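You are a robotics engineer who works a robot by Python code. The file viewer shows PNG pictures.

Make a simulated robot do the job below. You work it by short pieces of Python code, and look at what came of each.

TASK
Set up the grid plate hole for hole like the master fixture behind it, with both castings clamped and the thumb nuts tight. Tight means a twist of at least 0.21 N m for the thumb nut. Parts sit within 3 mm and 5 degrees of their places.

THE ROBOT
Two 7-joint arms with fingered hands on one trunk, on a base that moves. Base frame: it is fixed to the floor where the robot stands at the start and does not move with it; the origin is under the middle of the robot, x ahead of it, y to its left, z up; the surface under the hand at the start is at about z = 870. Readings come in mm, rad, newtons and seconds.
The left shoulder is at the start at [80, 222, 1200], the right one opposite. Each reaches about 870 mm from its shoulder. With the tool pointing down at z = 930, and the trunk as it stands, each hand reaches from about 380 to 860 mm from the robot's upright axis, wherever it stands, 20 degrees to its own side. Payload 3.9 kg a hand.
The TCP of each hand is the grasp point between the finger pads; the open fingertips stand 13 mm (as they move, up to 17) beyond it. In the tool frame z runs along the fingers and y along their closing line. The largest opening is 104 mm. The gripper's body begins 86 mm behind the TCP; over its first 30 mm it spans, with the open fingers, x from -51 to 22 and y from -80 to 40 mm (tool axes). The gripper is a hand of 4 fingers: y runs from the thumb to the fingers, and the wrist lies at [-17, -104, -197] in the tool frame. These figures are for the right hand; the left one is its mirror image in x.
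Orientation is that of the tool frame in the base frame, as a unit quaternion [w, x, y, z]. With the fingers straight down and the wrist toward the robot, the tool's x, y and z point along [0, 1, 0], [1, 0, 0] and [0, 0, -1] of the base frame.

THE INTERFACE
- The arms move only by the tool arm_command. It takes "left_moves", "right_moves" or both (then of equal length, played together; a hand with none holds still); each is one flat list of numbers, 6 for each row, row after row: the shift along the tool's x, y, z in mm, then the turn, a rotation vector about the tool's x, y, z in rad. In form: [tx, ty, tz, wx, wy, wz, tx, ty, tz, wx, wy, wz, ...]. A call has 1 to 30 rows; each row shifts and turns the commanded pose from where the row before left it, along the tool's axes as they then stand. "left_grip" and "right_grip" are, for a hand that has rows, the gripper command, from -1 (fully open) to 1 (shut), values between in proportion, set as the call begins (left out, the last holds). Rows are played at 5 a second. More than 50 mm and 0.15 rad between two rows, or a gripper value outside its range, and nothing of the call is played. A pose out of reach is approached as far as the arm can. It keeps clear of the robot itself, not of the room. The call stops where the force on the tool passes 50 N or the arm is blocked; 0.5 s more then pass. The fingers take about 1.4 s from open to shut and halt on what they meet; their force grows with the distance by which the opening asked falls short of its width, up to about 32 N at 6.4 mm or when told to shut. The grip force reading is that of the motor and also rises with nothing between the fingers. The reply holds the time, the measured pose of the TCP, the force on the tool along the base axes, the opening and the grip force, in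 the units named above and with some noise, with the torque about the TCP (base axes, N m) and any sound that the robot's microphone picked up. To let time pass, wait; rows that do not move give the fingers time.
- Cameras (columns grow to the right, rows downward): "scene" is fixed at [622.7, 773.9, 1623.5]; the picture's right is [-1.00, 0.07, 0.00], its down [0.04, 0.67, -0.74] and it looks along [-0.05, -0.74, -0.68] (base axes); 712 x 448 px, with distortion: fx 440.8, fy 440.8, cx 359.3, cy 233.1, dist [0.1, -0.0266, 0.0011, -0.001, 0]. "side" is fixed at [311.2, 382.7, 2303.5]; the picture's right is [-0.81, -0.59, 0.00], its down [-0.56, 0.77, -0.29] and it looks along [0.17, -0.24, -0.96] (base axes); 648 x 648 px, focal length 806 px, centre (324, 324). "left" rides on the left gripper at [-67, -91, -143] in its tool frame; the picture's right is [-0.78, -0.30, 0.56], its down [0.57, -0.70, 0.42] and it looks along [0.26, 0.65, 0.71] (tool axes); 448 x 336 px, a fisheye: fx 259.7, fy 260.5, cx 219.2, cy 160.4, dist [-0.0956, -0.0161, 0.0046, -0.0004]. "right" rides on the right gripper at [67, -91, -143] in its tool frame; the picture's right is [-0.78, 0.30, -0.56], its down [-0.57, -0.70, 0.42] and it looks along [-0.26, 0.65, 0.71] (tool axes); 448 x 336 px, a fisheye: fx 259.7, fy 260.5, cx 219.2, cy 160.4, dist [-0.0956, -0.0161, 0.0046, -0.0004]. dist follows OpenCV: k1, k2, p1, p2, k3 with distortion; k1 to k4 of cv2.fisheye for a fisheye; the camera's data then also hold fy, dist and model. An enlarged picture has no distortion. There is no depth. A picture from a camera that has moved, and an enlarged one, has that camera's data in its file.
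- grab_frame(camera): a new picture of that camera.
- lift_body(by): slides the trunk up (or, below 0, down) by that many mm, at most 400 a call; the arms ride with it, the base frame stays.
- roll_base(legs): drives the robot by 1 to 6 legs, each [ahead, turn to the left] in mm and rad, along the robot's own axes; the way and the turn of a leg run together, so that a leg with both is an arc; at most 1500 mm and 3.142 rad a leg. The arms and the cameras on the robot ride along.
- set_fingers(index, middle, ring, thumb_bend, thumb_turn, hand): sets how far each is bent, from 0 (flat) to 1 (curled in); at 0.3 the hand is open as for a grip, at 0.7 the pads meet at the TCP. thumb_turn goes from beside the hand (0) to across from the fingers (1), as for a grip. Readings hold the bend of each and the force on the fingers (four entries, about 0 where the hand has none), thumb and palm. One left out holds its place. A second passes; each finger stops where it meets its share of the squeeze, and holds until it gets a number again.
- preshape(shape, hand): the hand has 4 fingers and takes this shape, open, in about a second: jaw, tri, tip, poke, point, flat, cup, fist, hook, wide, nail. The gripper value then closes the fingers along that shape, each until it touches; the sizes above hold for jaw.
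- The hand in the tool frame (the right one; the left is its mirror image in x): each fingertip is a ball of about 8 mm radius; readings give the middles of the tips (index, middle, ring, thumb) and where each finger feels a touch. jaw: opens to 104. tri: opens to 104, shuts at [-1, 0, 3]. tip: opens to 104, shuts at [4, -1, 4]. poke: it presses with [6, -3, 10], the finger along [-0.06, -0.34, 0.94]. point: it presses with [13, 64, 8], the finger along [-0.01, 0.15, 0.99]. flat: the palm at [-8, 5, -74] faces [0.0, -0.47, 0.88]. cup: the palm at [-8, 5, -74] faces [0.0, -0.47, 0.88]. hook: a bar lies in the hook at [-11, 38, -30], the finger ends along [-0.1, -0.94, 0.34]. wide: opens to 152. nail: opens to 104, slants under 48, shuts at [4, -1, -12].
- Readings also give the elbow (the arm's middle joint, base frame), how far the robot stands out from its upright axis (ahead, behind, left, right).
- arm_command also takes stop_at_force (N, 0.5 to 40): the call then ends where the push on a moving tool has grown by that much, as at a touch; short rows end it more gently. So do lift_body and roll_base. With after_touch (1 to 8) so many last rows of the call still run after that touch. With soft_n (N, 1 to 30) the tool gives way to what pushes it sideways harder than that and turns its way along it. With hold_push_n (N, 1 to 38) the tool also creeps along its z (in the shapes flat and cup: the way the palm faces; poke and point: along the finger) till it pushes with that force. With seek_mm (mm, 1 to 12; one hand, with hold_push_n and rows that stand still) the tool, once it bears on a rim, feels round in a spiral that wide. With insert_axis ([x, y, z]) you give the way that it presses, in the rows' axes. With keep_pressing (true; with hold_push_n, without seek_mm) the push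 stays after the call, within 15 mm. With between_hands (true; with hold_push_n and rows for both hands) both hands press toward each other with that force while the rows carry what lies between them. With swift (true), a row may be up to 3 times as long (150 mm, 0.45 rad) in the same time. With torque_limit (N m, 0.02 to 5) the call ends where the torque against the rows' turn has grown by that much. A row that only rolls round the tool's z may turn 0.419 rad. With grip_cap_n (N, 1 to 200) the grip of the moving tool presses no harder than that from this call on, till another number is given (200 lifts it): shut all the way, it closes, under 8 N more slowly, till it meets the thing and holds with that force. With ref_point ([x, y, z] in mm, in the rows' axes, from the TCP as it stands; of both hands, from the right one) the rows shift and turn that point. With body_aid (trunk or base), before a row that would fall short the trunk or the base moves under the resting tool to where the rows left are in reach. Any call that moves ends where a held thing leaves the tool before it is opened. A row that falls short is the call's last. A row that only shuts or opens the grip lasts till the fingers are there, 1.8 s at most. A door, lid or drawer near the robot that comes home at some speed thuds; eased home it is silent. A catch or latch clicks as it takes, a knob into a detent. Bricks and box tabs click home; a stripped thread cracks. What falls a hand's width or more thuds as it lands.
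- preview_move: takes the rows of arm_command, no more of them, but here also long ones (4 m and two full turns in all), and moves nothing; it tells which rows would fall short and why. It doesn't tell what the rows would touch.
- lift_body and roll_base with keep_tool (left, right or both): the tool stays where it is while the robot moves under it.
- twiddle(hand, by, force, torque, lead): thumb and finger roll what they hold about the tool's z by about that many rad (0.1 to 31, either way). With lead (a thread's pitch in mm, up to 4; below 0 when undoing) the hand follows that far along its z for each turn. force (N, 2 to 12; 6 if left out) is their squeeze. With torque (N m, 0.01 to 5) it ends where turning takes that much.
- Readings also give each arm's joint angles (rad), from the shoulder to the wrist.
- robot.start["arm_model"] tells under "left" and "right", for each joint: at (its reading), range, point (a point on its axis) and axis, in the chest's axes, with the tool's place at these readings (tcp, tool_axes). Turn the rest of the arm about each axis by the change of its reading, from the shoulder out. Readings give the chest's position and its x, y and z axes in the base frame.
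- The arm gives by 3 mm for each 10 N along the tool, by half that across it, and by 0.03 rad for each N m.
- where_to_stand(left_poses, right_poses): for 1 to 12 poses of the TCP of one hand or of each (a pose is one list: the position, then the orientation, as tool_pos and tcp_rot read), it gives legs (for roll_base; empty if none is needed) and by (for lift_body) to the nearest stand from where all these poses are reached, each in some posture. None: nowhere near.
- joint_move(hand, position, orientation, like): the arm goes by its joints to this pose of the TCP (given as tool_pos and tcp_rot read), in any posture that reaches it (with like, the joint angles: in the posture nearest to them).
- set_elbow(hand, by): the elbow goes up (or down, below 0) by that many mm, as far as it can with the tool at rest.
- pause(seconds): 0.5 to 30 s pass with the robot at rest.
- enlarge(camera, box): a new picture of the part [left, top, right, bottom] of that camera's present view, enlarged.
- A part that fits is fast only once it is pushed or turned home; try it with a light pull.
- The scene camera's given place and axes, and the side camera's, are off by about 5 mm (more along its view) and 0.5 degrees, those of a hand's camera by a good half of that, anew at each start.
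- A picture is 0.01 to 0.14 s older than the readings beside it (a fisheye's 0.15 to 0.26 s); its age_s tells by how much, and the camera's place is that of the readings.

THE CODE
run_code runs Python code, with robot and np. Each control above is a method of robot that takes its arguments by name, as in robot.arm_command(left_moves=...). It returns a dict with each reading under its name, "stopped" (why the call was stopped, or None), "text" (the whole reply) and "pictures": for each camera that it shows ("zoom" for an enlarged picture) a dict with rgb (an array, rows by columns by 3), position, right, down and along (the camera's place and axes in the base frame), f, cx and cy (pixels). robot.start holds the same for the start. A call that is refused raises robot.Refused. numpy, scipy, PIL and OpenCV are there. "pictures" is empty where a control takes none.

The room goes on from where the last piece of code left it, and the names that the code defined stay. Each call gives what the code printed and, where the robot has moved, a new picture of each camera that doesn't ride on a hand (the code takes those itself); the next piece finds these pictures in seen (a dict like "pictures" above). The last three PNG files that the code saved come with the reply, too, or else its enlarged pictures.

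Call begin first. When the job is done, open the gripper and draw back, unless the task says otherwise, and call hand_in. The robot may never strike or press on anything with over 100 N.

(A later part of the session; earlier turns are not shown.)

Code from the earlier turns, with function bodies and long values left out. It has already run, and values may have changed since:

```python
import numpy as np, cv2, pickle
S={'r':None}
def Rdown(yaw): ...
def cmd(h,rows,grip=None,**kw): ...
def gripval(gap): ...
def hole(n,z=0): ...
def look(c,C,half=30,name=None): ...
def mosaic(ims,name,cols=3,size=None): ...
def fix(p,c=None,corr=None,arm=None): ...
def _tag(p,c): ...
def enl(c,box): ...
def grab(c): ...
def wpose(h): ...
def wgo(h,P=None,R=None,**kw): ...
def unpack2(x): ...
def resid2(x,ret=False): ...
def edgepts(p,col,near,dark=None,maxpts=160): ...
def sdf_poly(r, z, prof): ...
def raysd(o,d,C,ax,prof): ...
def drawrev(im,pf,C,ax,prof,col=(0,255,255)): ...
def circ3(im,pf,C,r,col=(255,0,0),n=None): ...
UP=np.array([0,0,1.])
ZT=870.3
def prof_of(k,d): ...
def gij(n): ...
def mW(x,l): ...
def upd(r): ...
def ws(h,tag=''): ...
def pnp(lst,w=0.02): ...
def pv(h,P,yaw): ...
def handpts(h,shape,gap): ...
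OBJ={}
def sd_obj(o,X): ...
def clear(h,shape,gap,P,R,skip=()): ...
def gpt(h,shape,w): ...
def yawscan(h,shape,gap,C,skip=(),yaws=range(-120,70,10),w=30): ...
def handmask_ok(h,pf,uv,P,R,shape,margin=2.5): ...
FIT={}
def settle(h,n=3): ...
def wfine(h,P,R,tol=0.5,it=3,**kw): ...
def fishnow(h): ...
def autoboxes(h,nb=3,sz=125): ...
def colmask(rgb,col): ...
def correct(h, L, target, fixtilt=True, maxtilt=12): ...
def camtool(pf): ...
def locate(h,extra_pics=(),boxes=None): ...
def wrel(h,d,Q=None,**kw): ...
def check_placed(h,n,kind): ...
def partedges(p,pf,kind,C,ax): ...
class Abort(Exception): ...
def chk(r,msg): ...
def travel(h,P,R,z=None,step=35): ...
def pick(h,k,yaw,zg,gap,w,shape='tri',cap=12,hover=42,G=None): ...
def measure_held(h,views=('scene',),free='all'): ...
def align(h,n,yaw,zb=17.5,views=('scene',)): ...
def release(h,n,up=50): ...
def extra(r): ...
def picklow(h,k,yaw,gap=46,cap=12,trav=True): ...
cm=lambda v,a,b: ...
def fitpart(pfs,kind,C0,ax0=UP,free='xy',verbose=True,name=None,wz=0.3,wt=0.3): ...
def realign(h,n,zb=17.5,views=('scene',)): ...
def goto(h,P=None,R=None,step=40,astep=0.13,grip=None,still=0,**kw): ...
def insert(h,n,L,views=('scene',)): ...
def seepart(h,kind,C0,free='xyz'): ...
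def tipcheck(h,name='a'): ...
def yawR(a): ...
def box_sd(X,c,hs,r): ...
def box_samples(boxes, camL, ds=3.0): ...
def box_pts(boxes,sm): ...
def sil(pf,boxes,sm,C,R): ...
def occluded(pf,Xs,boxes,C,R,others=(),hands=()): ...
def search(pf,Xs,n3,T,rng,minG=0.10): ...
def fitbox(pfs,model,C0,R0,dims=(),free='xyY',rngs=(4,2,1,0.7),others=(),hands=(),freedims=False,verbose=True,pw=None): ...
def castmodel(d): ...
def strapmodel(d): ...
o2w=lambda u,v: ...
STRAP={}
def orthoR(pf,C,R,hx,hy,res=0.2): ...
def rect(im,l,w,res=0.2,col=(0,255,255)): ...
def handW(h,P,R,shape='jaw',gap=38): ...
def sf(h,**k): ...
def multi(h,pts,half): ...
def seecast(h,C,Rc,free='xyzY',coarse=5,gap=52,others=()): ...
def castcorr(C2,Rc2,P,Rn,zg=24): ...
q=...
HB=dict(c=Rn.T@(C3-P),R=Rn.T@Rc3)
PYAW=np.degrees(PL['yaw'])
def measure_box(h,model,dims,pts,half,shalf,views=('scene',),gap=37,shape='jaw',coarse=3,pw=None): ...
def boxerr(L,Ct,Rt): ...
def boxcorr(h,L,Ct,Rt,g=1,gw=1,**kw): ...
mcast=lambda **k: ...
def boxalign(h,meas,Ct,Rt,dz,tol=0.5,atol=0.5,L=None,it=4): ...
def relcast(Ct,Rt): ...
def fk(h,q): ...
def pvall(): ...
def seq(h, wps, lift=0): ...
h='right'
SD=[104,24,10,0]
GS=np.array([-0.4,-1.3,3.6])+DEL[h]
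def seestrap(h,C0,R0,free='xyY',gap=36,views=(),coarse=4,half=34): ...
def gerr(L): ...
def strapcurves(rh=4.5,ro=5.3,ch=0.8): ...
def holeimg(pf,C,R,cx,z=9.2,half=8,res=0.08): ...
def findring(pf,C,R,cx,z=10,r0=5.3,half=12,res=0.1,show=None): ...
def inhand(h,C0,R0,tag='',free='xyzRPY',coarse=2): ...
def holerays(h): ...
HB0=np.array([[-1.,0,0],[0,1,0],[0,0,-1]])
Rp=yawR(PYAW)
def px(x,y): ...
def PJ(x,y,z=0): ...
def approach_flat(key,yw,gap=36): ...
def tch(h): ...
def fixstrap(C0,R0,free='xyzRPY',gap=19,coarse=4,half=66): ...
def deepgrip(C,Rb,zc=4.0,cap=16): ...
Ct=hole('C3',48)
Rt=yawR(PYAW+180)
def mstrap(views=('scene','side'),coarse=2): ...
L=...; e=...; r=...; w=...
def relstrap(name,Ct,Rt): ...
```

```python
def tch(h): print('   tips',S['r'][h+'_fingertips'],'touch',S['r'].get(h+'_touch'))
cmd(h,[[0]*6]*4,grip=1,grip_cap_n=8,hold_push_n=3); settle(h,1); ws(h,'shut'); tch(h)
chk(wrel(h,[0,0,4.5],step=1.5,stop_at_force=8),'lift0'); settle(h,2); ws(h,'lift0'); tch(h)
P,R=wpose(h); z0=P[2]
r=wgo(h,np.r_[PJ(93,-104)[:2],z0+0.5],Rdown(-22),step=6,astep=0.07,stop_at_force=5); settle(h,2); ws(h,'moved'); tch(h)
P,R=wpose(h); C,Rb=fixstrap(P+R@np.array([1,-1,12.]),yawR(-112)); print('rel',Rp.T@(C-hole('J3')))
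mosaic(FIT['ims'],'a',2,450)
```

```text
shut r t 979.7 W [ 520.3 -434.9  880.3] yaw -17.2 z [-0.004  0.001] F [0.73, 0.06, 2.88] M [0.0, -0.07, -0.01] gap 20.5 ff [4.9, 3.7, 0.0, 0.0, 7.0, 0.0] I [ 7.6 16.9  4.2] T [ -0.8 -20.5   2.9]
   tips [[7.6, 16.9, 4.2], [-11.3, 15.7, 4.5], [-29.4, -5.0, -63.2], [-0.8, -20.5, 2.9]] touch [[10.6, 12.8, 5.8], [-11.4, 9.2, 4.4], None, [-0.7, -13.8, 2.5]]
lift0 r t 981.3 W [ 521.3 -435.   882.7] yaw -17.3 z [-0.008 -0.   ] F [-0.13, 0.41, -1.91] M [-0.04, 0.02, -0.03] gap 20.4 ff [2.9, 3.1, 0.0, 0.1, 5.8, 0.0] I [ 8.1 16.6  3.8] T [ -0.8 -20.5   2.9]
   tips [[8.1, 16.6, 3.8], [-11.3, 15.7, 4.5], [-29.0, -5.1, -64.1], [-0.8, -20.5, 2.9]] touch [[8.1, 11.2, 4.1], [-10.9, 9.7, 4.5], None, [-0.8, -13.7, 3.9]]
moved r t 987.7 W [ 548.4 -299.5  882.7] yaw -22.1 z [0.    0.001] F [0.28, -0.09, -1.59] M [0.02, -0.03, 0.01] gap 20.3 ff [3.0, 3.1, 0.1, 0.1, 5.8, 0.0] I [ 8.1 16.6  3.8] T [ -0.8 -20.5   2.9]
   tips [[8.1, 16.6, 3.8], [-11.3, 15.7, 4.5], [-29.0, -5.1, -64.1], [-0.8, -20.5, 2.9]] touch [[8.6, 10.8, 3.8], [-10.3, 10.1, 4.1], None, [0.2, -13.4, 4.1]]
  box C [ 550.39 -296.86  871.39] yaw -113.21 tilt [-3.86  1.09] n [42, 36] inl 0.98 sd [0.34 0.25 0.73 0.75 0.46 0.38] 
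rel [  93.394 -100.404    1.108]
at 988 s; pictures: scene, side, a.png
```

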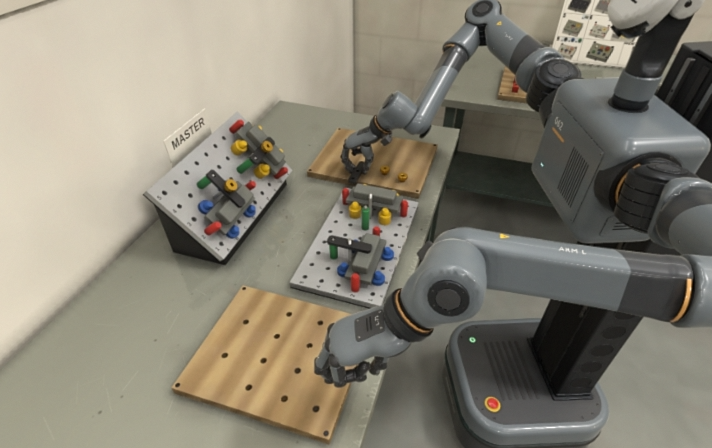

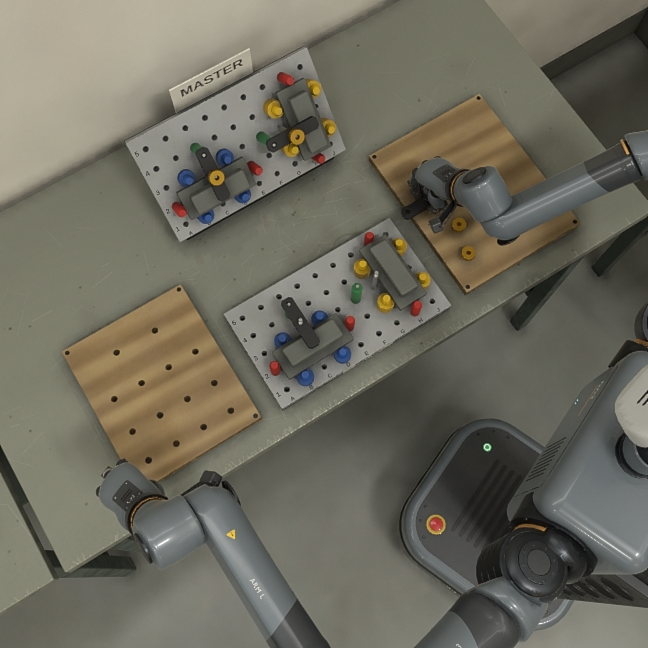

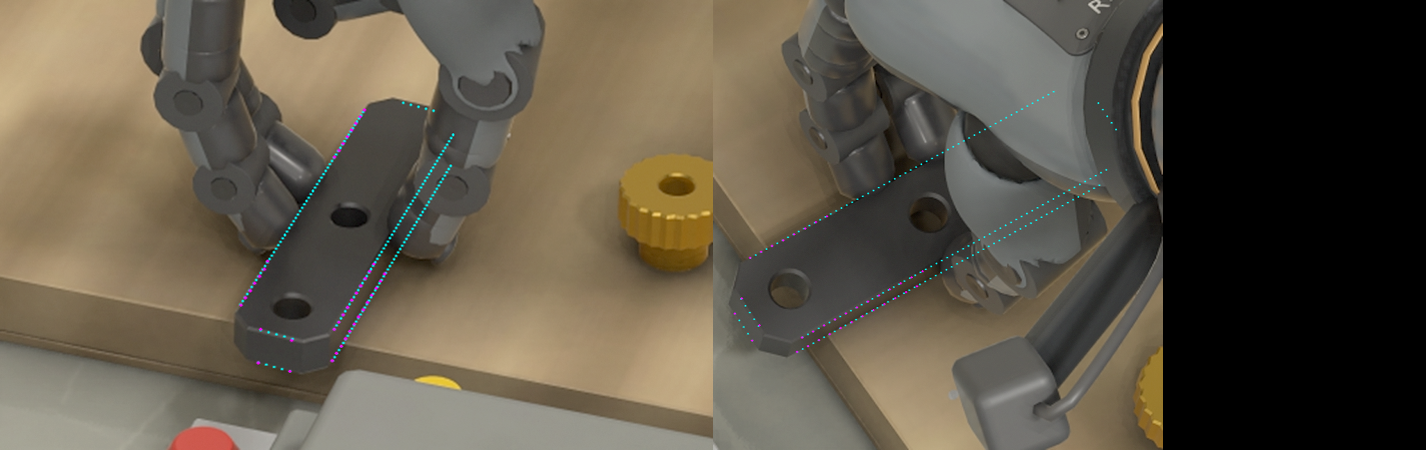

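```python
GOFF=-1.6
def gerr(L): 
    d=L['C']+L['Rb']@np.array([GOFF,0,9.5])-(L['P']+L['R']@GS); a=np.degrees(np.arcsin(np.clip(L['R'][:,1]@L['Rb'][:,0],-1,1))); print('  d',d,'in tool',L['R'].T@d,'ang %.2f'%a); return d
d=PJ(92,-47)-C; d[2]=0
chk(wrel(h,[0,0,2.5],step=1.5),'l'); 
chk(wrel(h,d,step=4,stop_at_force=4),'slide'); settle(h,2); ws(h,'bridge'); tch(h)
C,Rb=fixstrap(C+d+UP*2,Rb); q=Rp.T@(C-hole('J3')); print('rel',q)
if abs(q[0]-92)>3 or abs(q[1]+46.5)>3: mosaic(FIT['ims'],'a',2,450); raise Abort('pos')
r=wrel(h,[0,0,-(C[2]-ZT)-2.5],step=0.8,stop_at_force=2.5); settle(h,2); ws(h,'down'); tch(h)
L=deepgrip(C,Rb)
```

```text
STOPPED stopped in row 14 (right hand): the force on the tool changed by as mu
Traceback (most recent call last):
  File "code117", line 6, in <module>
    chk(wrel(h,d,step=4,stop_at_force=4),'slide'); settle(h,2); ws(h,'bridge'); tch(h)
    ~~~^^^^^^^^^^^^^^^^^^^^^^^^^^^^^^^^^^^^^^^^^^
Abort: slide: stopped in row 14 (right hand): the force on the tool changed by as much as was asked; the commanded pose now lies on the row's line, as far along as the tool got
at 992 s; pictures: scene, side
```

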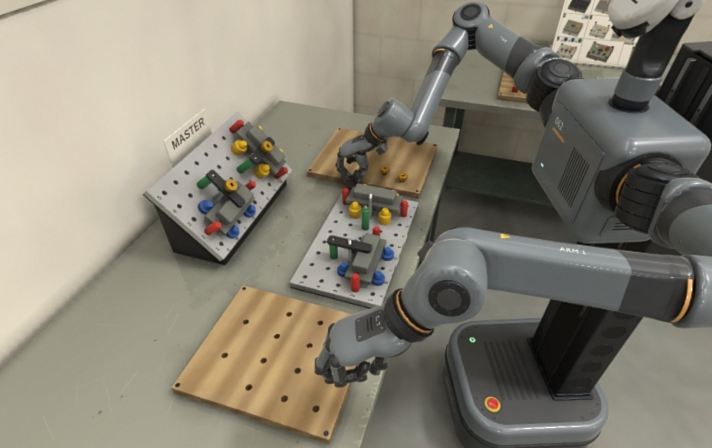

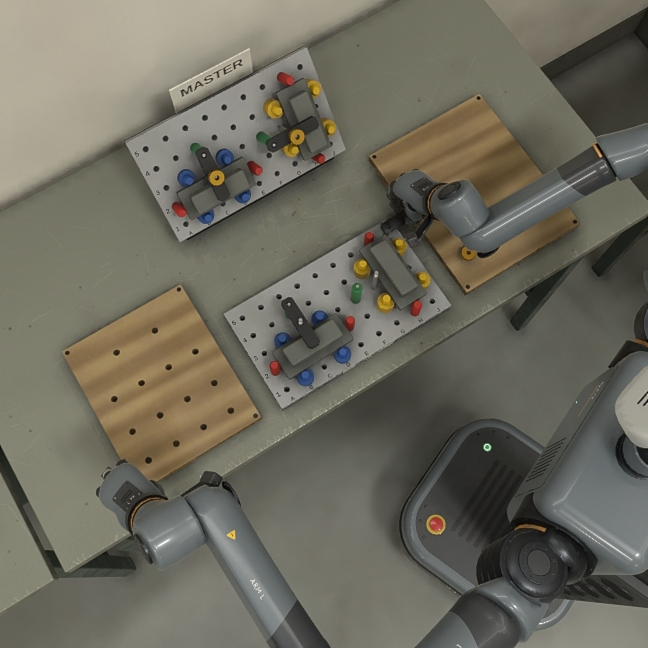

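```python
settle(h,2); ws(h,'bridge'); tch(h)
P,R=wpose(h)
C,Rb=fixstrap(P+R@np.array([2.5,-1,12.]),yawR(-112.5),coarse=5); q=Rp.T@(C-hole('J3')); print('rel',q)
mosaic(FIT['ims']+[look(h,C+Rb@np.array([-25,0,5]),50)],'a',3,390)
```

```text
bridge r t 992.4 W [ 567.1 -251.6  888.3] yaw -22.1 z [0.    0.001] F [0.67, 0.29, 2.9] M [0.01, 0.11, 0.01] gap 13.7 ff [2.2, 3.7, 0.1, 0.1, 6.8, 0.0] I [ 8.  13.3  4.7] T [  0.1 -15.2   2. ]
   tips [[8.0, 13.3, 4.7], [-11.0, 13.3, 3.9], [-29.0, -5.1, -64.1], [0.1, -15.2, 2.0]] touch [[7.5, 7.7, 5.2], [-10.6, 6.9, 5.4], None, [-4.7, -14.5, 10.3]]
  box C [ 564.7  -249.95  874.64] yaw -109.45 tilt [-9.58 -0.32] n [21, 33] inl 0.78 sd [0.41 0.37 0.94 0.63 0.95 0.29] 
rel [ 89.089 -51.545   4.361]
at 992 s; pictures: scene, side, a.png
```

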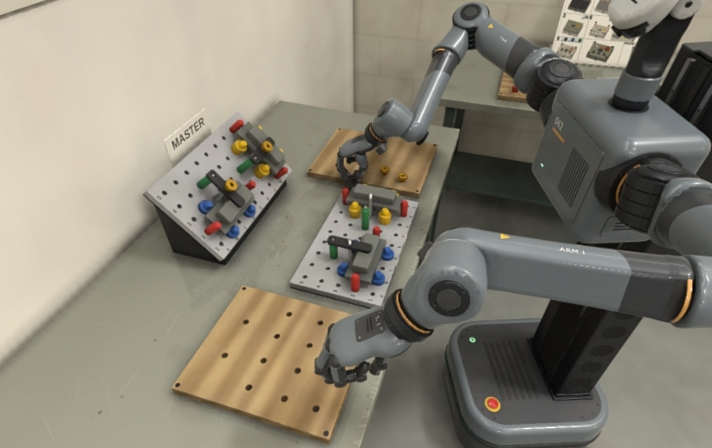

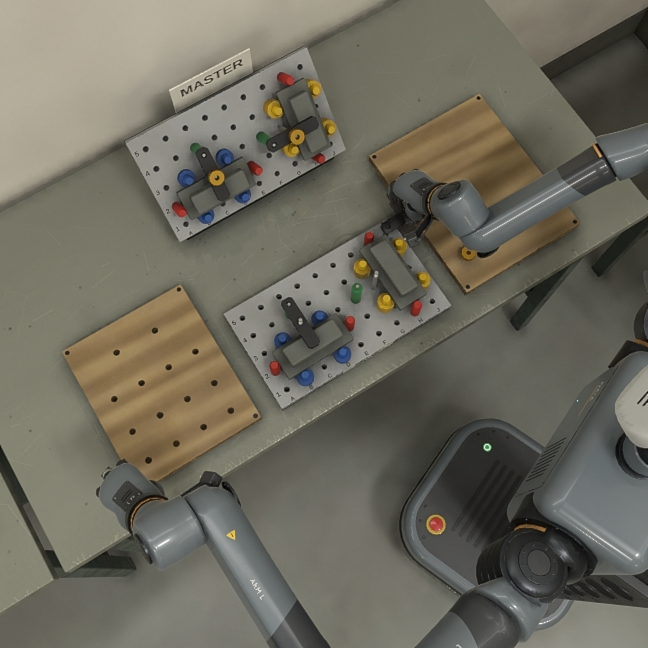

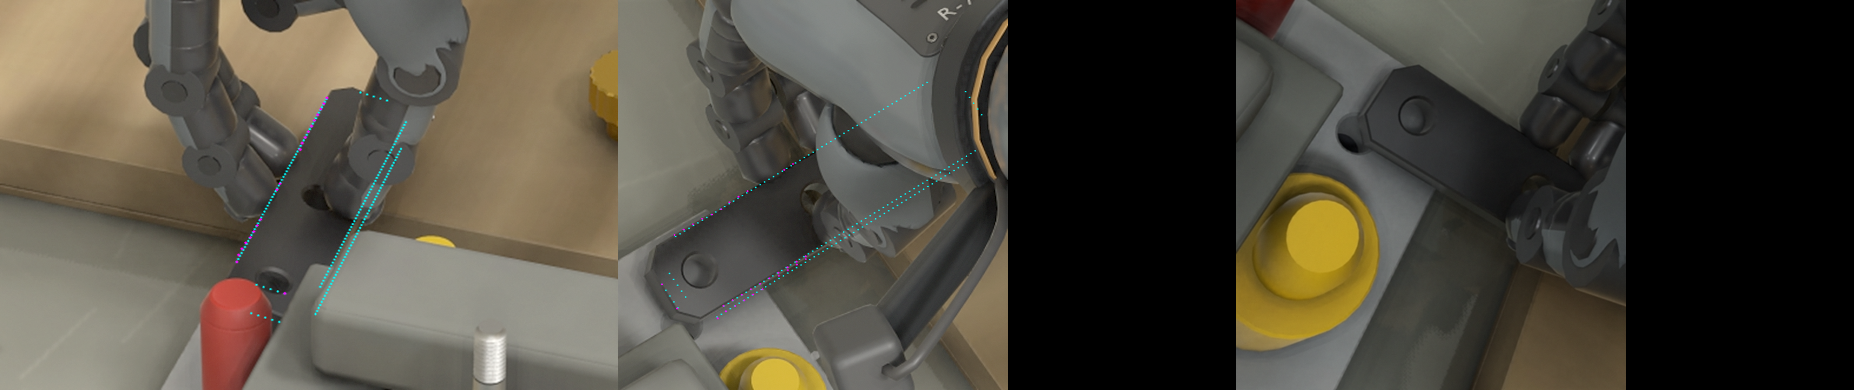

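```python
cmd(h,[[0,0,-1.5,0,0,0]]+[[0]*6]*2,grip=gripval(42)); settle(h,1); ws(h,'open'); tch(h)
P,R=wpose(h)
C,Rb=fixstrap(np.r_[C[:2],ZT],yawR(-110.5),free='xyY',gap=42,coarse=6); q=Rp.T@(C-hole('J3')); print('rel',q)
I0=FIT['ims']
L=seestrap(h,C,Rb,gap=42); gerr(L)
mosaic(I0+FIT['ims'],'a',2,420)
```

```text
open r t 993.8 W [ 566.2 -250.8  887.2] yaw -22.1 z [0.    0.001] F [-0.07, 0.35, -0.06] M [-0.02, -0.02, 0.01] gap 42.4 ff [0.0, 0.0, 0.1, 0.0, 0.0, 0.1] I [ 9.5 28.6  4.2] T [  0.1 -30.1   2.5]
   tips [[9.5, 28.6, 4.2], [-10.7, 28.9, 4.6], [-30.8, -7.1, -54.8], [0.1, -30.1, 2.5]] touch None
  box C [ 566.43 -248.88  870.3 ] yaw -111.48 tilt [0. 0.] n [39, 47] inl 0.89 sd [0.06 0.13 0.09] 
rel [ 90.289 -49.912   0.021]
  box C [ 567.06 -247.5   870.3 ] yaw -111.40 tilt [0. 0.] n [39, 46] inl 0.90 sd [0.09 0.16 0.16] 
  d [ 0.75   3.846 -5.022] in tool [ 3.84  -0.749  5.028] ang 0.67
at 994 s; pictures: scene, side, a.png
```

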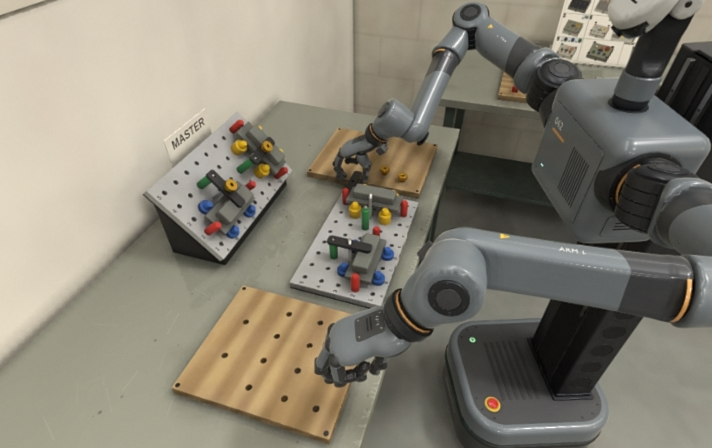

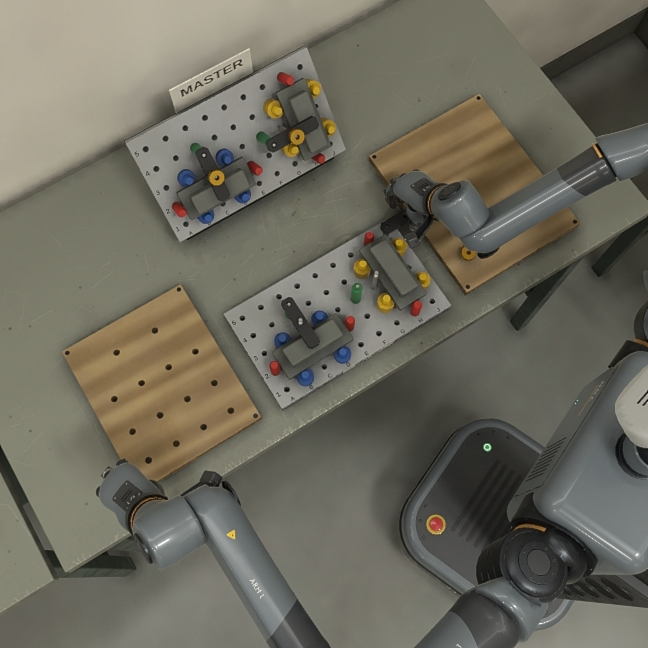

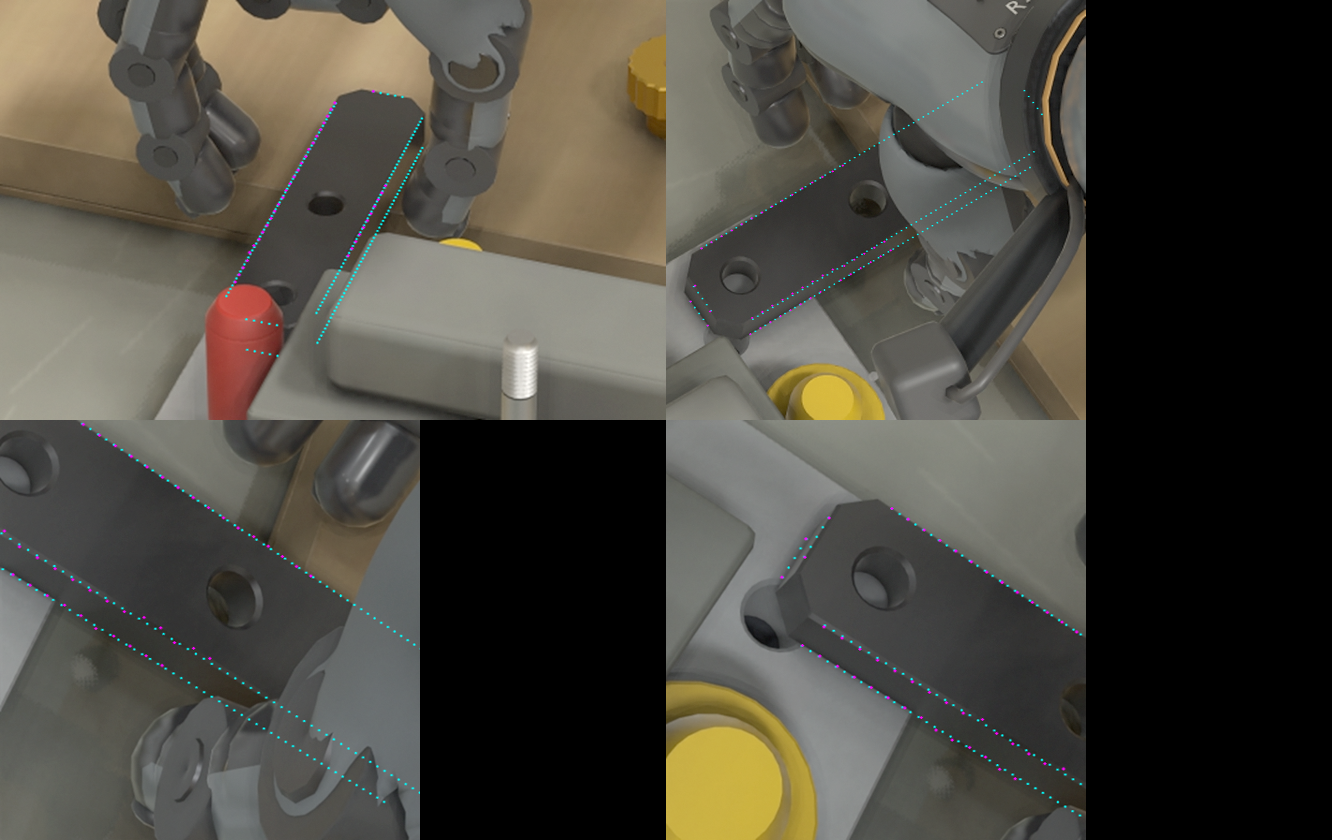

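```python
GOFF=-4.0
d=gerr(L); wrel(h,[d[0],d[1],d[2]+1],step=2,still=2,stop_at_force=3)
L=deepgrip(C,Rb)
```

```text
d [ 1.626  6.081 -5.022] in tool [ 6.24  -0.777  5.031] ang 0.67
open r t 996.8 W [ 570.  -245.1  882.9] yaw -22.1 z [0.    0.001] F [-0.35, 0.39, -0.35] M [-0.01, -0.01, -0.01] gap 35.9 ff [0.1, 0.1, 0.1, 0.0, 0.0, 0.0] I [ 8.9 24.7  4.1] T [  0.4 -26.2   3.3]
  box C [ 567.14 -247.58  869.54] yaw -111.31 tilt [0. 0.] n [30, 40] inl 0.91 sd [0.27 0.21 0.45 0.18] 
  d [-0.761  0.117 -1.693] in tool [-0.176 -0.748  1.693] ang 0.72
low r t 999.1 W [ 566.8 -246.   876.4] yaw -22.1 z [0.    0.001] F [0.37, 0.09, -0.2] M [-0.01, 0.04, 0.02] gap 35.9 ff [0.0, 0.0, 0.1, 0.0, 0.0, 0.0] I [ 8.9 24.7  4.1] T [  0.4 -26.2   3.3]
  box C [ 566.52 -246.94  870.87] yaw -111.26 tilt [0. 0.] n [27, 38] inl 0.90 sd [0.25 0.2  0.44 0.19] 
  d [0.703 0.575 5.193] in tool [ 0.801  0.43  -5.193] ang 0.71
shut r t 1001.5 W [ 566.4 -246.4  876. ] yaw -22.1 z [0.    0.001] F [0.33, 0.13, 0.73] M [0.0, -0.02, 0.03] gap 19.9 ff [6.8, 7.5, 0.1, 0.0, 14.0, 0.1] I [ 8.1 16.9  4.1] T [  0.1 -17.8   3.1]
   tips [[8.1, 16.9, 4.1], [-11.1, 17.5, 4.0], [-29.1, -4.7, -63.6], [0.1, -17.8, 3.1]] touch [[8.1, 10.8, 4.1], [-11.5, 10.7, 4.9], None, [0.0, -12.8, 3.6]]
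  box C [ 564.93 -246.6   872.18] yaw -111.99 tilt [0. 0.] n [19, 31] inl 0.89 sd [0.33 0.27 0.68 0.38] 
   shut in tool [-1.472 -1.112  5.524] xaxis [-0.  -0.1] roll -0.1
lift0 r t 1002.9 W [ 566.3 -246.4  877.8] yaw -22.1 z [0.    0.001] F [-0.36, -0.1, -1.92] M [0.03, -0.04, 0.0] gap 19.7 ff [6.8, 7.2, 0.0, 0.0, 13.9, 0.0] I [ 8.1 16.9  4.1] T [  0.1 -17.8   3.1]
   tips [[8.1, 16.9, 4.1], [-11.1, 17.5, 4.0], [-29.1, -4.7, -63.6], [0.1, -17.8, 3.1]] touch [[8.1, 11.0, 3.5], [-10.6, 11.1, 4.1], None, [0.3, -13.3, 4.3]]
at 1003 s; pictures: scene, side, a.png
```

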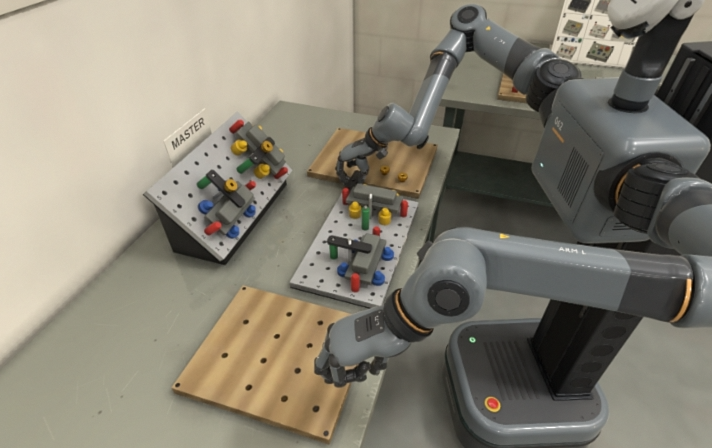

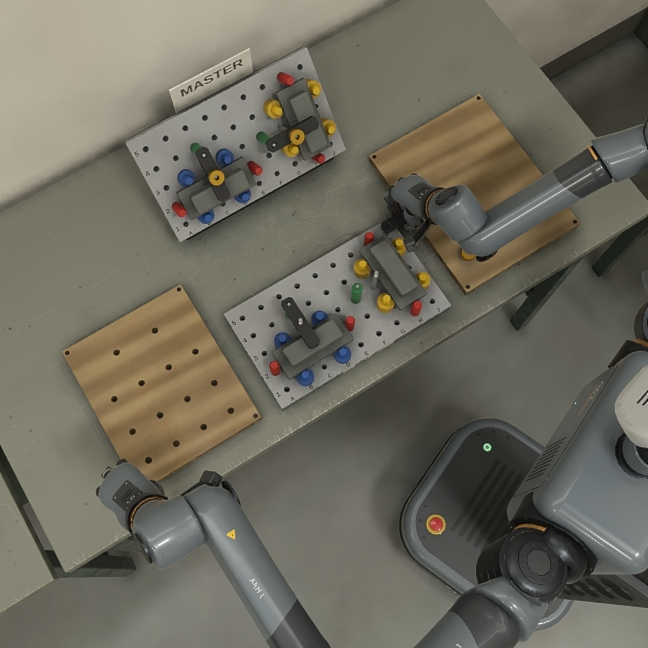

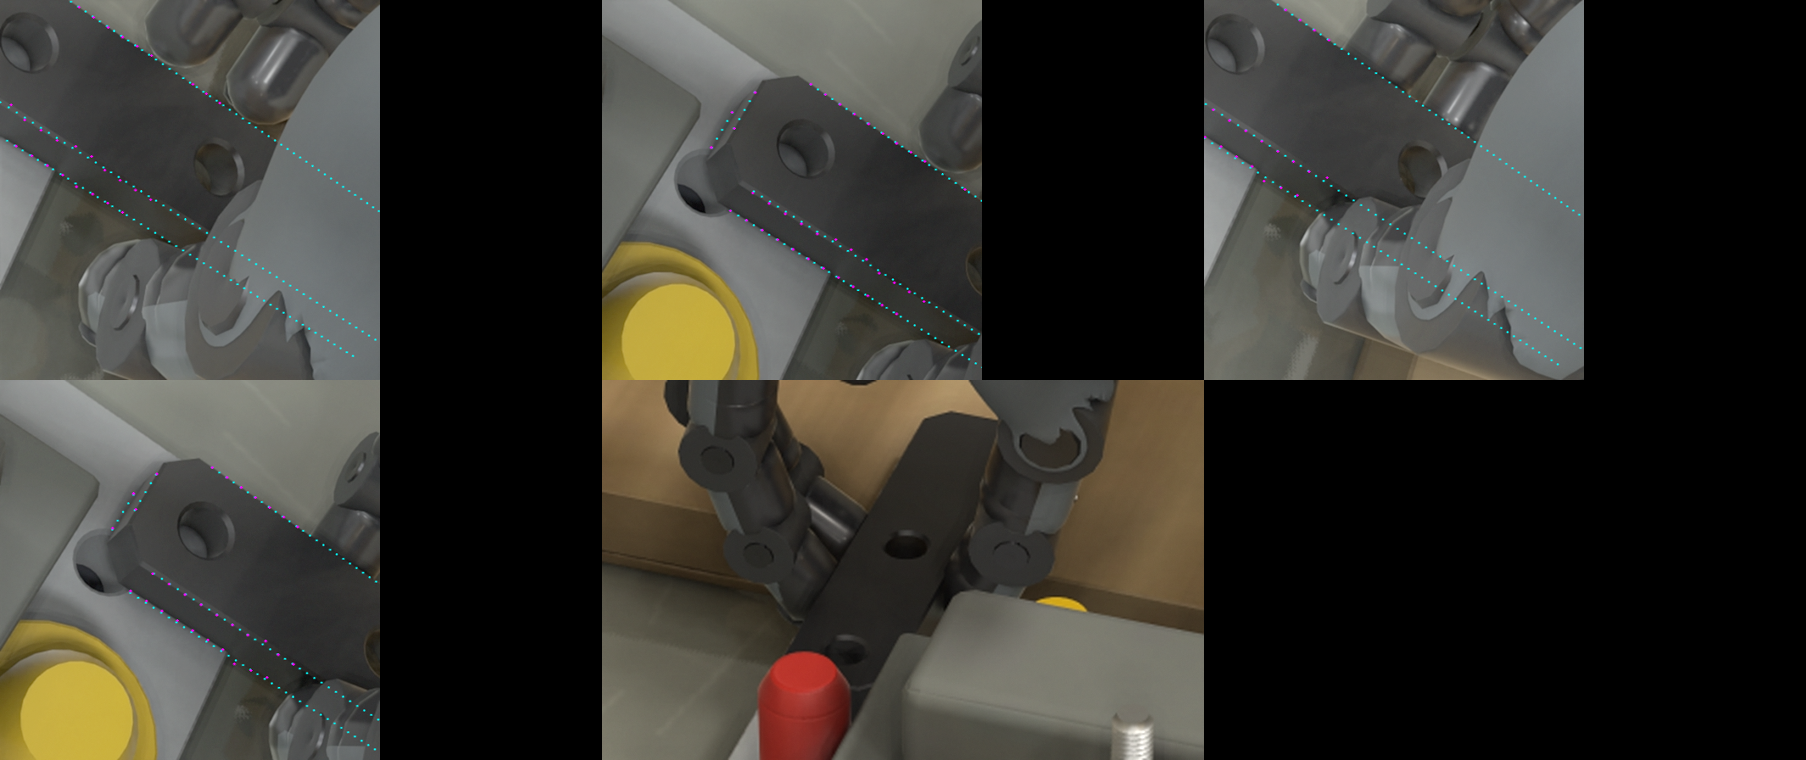

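```python
for k in range(2):
    chk(wrel(h,[0,0,14],step=14),'s'); chk(wrel(h,[0,0,-14],step=7,still=1),'s')
ws(h,'shaken'); tch(h)
ff=S['r'][h+'_finger forces']
if ff[4]<12: raise Abort('grip decays')
HB.update(c=np.array([-1.5,-0.6,6.3]),R=HB0.copy())
Ct=hole('G3',62); Rt=yawR(PYAW-90); R=Rt@HB['R'].T; print(np.degrees(np.arctan2(R[1,1],R[0,1])))
Pt=Ct-R@HB['c']
chk(wrel(h,[0,0,20],step=5,stop_at_force=6),'up0'); chk(wrel(h,[0,0,92],step=10),'up'); ws(h,'up')
chk(wgo(h,Pt+UP*52,R,step=15,astep=0.09),'carry'); ws(h,'carried'); tch(h)
chk(wgo(h,Pt+UP*33,R,step=5,still=3,stop_at_force=4),'hover'); ws(h,'hover')
L=mstrap(coarse=3); boxerr(L,Ct,Rt)
mosaic(FIT['ims'],'a',2,450)
```

```text
shaken r t 1006.1 W [ 566.2 -245.8  878.6] yaw -22.1 z [-0.001  0.   ] F [-0.3, 0.3, -0.9] M [-0.01, -0.04, -0.01] gap 19.7 ff [6.8, 7.1, 0.0, 0.0, 13.8, 0.0] I [ 8.1 16.9  4.1] T [  0.1 -17.8   3.1]
   tips [[8.1, 16.9, 4.1], [-11.1, 17.5, 4.0], [-29.1, -4.7, -63.6], [0.1, -17.8, 3.1]] touch [[7.5, 10.5, 3.9], [-11.3, 10.3, 3.8], None, [0.6, -12.9, 2.9]]
-22.00243253268092
up r t 1009.8 W [ 566.4 -245.1  991.6] yaw -22.1 z [-0.    -0.001] F [0.1, -0.6, -3.1] M [-0.02, 0.0, 0.04] gap 19.4 ff [7.1, 6.3, 0.1, 0.1, 13.5, 0.0] I [ 8.1 16.9  4.1] T [  0.1 -17.8   3.1]
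carried r t 1012.6 W [535.5 -95.5 990.2] yaw -22.1 z [-0.    -0.001] F [0.7, -0.2, -1.8] M [0.03, -0.01, -0.01] gap 19.4 ff [7.1, 6.4, 0.0, 0.0, 13.3, 0.0] I [ 8.1 16.9  4.1] T [  0.1 -17.8   3.1]
   tips [[8.1, 16.9, 4.1], [-11.1, 17.5, 4.0], [-30.3, -4.5, -64.7], [0.1, -17.8, 3.1]] touch [[7.4, 11.1, 3.5], [-11.3, 12.1, 4.4], None, [0.7, -11.7, 2.9]]
hover r t 1014.1 W [532.1 -93.5 971.4] yaw -22.1 z [-0.    -0.001] F [0.21, 0.03, -1.91] M [-0.02, -0.02, -0.02] gap 18.9 ff [7.8, 6.5, 0.0, 0.1, 14.3, 0.0] I [ 8.1 16.9  4.1] T [  0.9 -17.8   3.1]
  locate n 13 rms 0.068 dTCP [-0.2 -1.3  0.4] drot [ 0.32 -0.24  0.02]
  box C [530.19 -93.9  965.38] yaw -115.05 tilt [-1.74  0.02] n [16, 31, 39, 31] inl 0.92 sd [0.21 0.12 0.44 0.48 0.39 0.23] 
  in tool [-1.099 -0.716  6.054]
  err(part axes) [  0.21   1.37 -33.11] rot deg [-1.61 -0.68  3.06]
at 1014 s; pictures: scene, side, a.png
```

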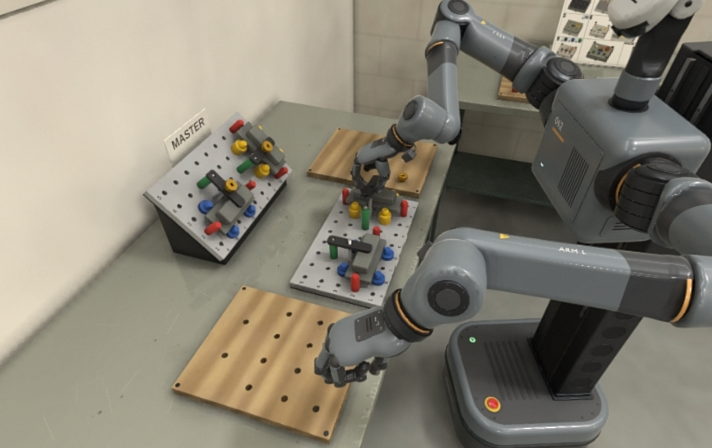

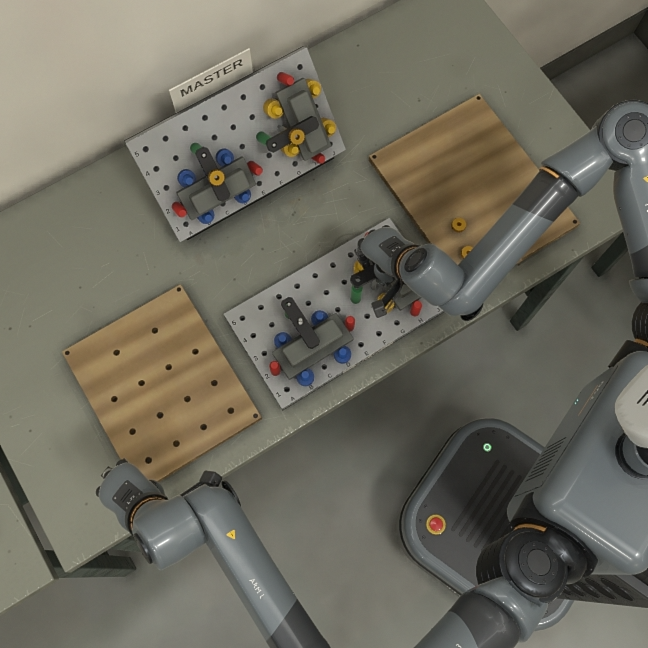

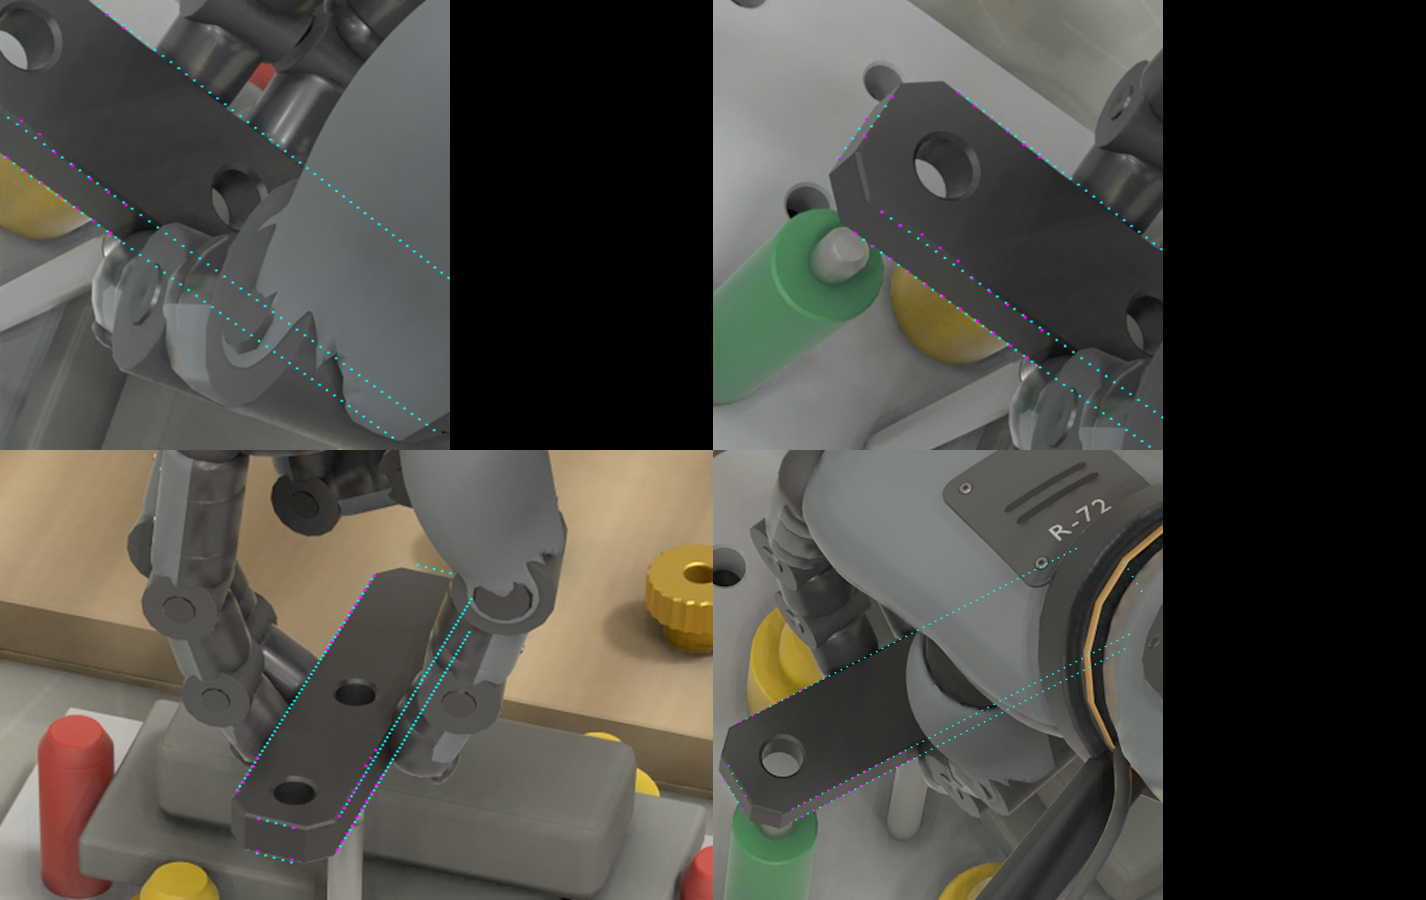

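```python
def holetri(L):
    C,Rb,pfs=L['C'],L['Rb'],L['pfs']; sh=[]; out=[]
    for cx,ids in ((0,(0,2)),(-40,(1,2,3))):
        A=np.zeros((3,3)); b=np.zeros(3); RS=[]
        for i in ids:
            X,s=findring(pfs[i],C,Rb,cx,9.2,4.7,half=9,show=sh); d=X-pfs[i]['position']; d/=np.linalg.norm(d); M=np.eye(3)-np.outer(d,d); A+=M; b+=M@X; RS.append((M,X))
        X=np.linalg.solve(A,b); out.append(X); print('  hole',cx,'rel target',(Rt.T@(X-Ct-Rt@np.array([cx,0,9.2]))).round(2),'res',[round(float(np.linalg.norm(M@(X-Y))),2) for M,Y in RS])
    return out,sh
L=boxalign(h,mstrap,Ct,Rt,27,tol=0.45,atol=0.6,L=L,it=4)
o,sh=holetri(L); ws(h); mosaic(FIT['ims'],'a',2,450); mosaic(sh,'b',5,300)
```

```text
err(part axes) [ 0.21  1.37 -6.11] rot deg [-1.61 -0.68  3.06]
  locate n 16 rms 0.101 dTCP [ 0.9 -0.5 -0.2] drot [ 0.23 -0.12  0.14]
  box C [531.28 -94.48 959.81] yaw -111.09 tilt [-0.53  0.  ] n [18, 30, 38, 30] inl 0.90 sd [0.18 0.13 0.45 0.47 0.34 0.19] 
  in tool [-1.549 -0.77   5.816]
  err(part axes) [ 0.08  0.14 -0.53] rot deg [-0.49 -0.19 -0.92]
  locate n 18 rms 0.101 dTCP [-0.5 -0.3  0.2] drot [ 0.18 -0.08  0.  ]
  box C [530.66 -94.5  960.16] yaw -111.37 tilt [-0.17 -0.1 ] n [18, 30, 38, 30] inl 0.91 sd [0.21 0.17 0.48 0.52 0.34 0.21] 
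  in tool [-1.773 -0.631  5.914]
  err(part axes) [-0.17  0.71 -0.88] rot deg [-0.12 -0.16 -0.64]
  locate n 18 rms 0.103 dTCP [ 1.1 -0.6 -0.7] drot [ 0.29 -0.1   0.08]
  box C [531.17 -94.58 959.18] yaw -111.70 tilt [-0.21 -0.41] n [18, 30, 37, 29] inl 0.92 sd [0.22 0.18 0.51 0.58 0.32 0.24] 
  in tool [-2.01  -0.374  6.445]
  err(part axes) [-0.05  0.21  0.1 ] rot deg [-0.04 -0.46 -0.3 ]
  hole 0 rel target [-0.22 -0.11 27.06] res [0.44, 0.44]
  hole -40 rel target [-2.51 -0.58 30.85] res [1.66, 1.28, 1.38]
 r t 1017.8 W [532.9 -92.5 966. ] yaw -20.3 z [-0.034  0.002] F [0.06, -0.04, -2.03] M [0.04, 0.03, -0.02] gap 18.5 ff [6.8, 7.6, 0.0, 0.0, 14.6, 0.0] I [ 8.1 16.9  4.1] T [  0.6 -18.2   3.2]
at 1018 s; pictures: scene, side, a.png, b.png
```

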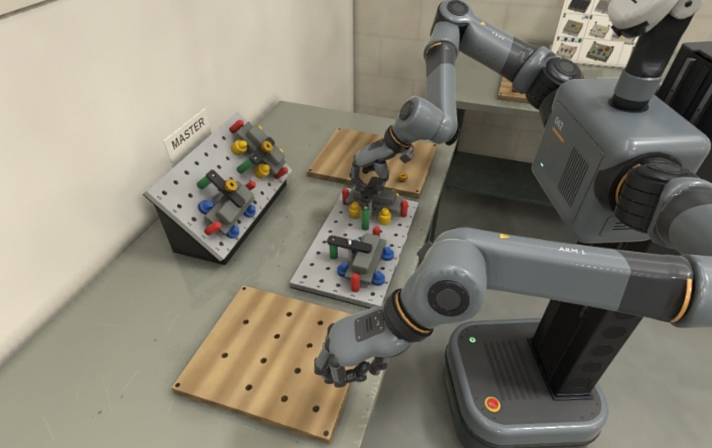

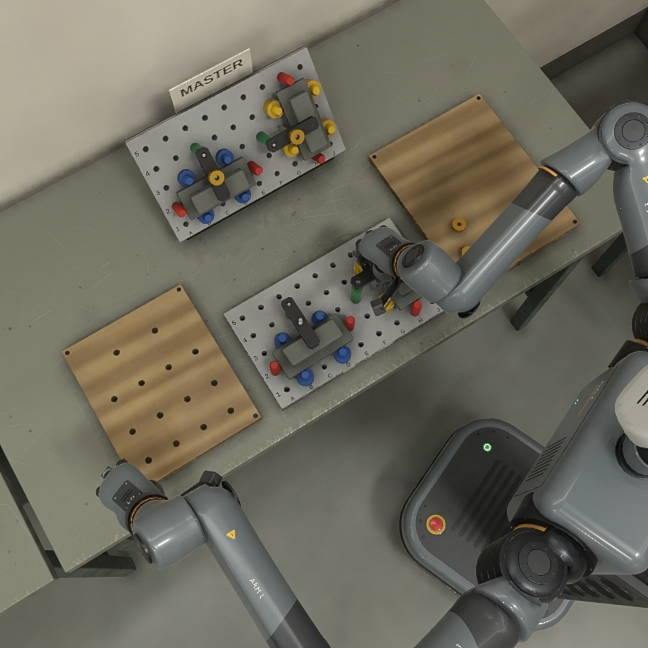

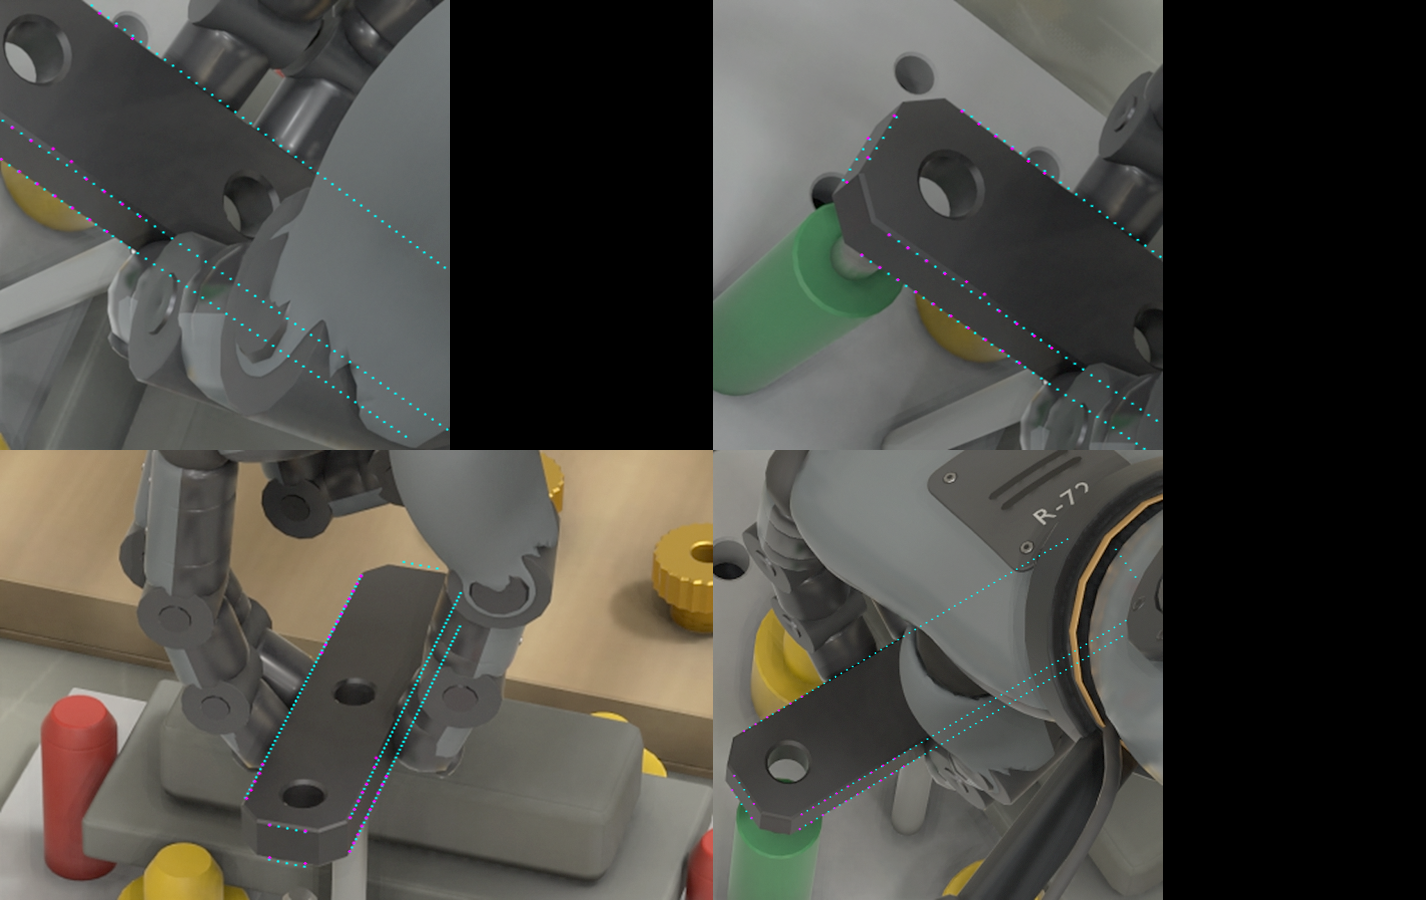

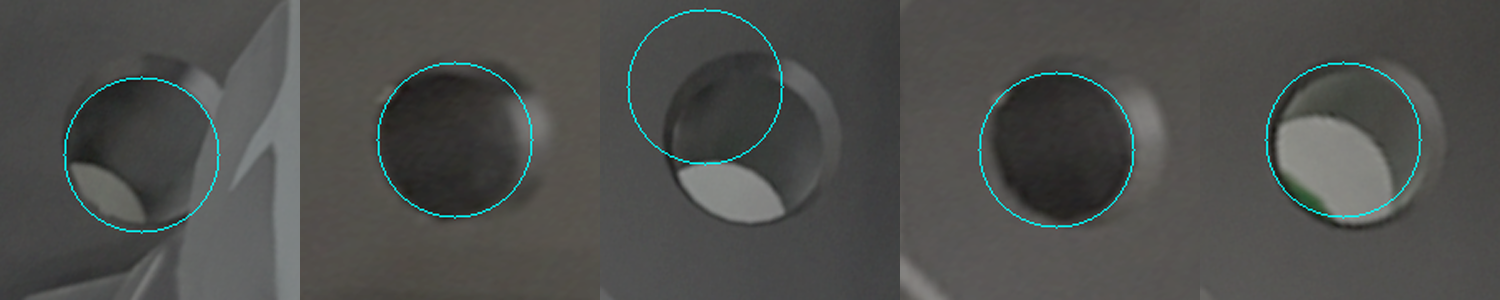

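```python
r=wrel(h,[0,0,-15],step=1.0,stop_at_force=4); settle(h,3); ws(h,'in1')
L=mstrap(); e,w=boxerr(L,Ct,Rt); mosaic(FIT['ims'],'a',2,450)
if not r['stopped'] and np.linalg.norm(e[:2])<1.2 and abs(np.degrees(w[2]))<1.4:
    r=wrel(h,[0,0,e[2]-2.5],step=1.0,stop_at_force=4); settle(h,3); ws(h,'in2')
    L=mstrap(); e,w=boxerr(L,Ct,Rt); mosaic(FIT['ims'],'a',2,450)
```

```text
in1 r t 1022.0 W [531.1 -92.6 950.3] yaw -20.3 z [-0.032  0.003] F [1.66, 0.08, -1.06] M [0.04, 0.01, -0.01] gap 18.6 ff [7.7, 8.1, 0.0, 0.1, 13.5, 0.1] I [ 8.1 16.9  4.1] T [  0.6 -18.2   3.2]
  locate n 18 rms 0.117 dTCP [-0.4 -0.6 -0.5] drot [ 0.28 -0.05  0.06]
  box C [530.18 -94.65 946.04] yaw -111.67 tilt [-0.2 -0.3] n [18, 30, 37, 30] inl 0.91 sd [0.18 0.12 0.47 0.52 0.34 0.22] 
  in tool [-1.6  -0.76  5.4 ]
  err(part axes) [ -0.49   1.1  -13.76] rot deg [-0.07 -0.35 -0.33]
at 1022 s; pictures: scene, side, a.png
```

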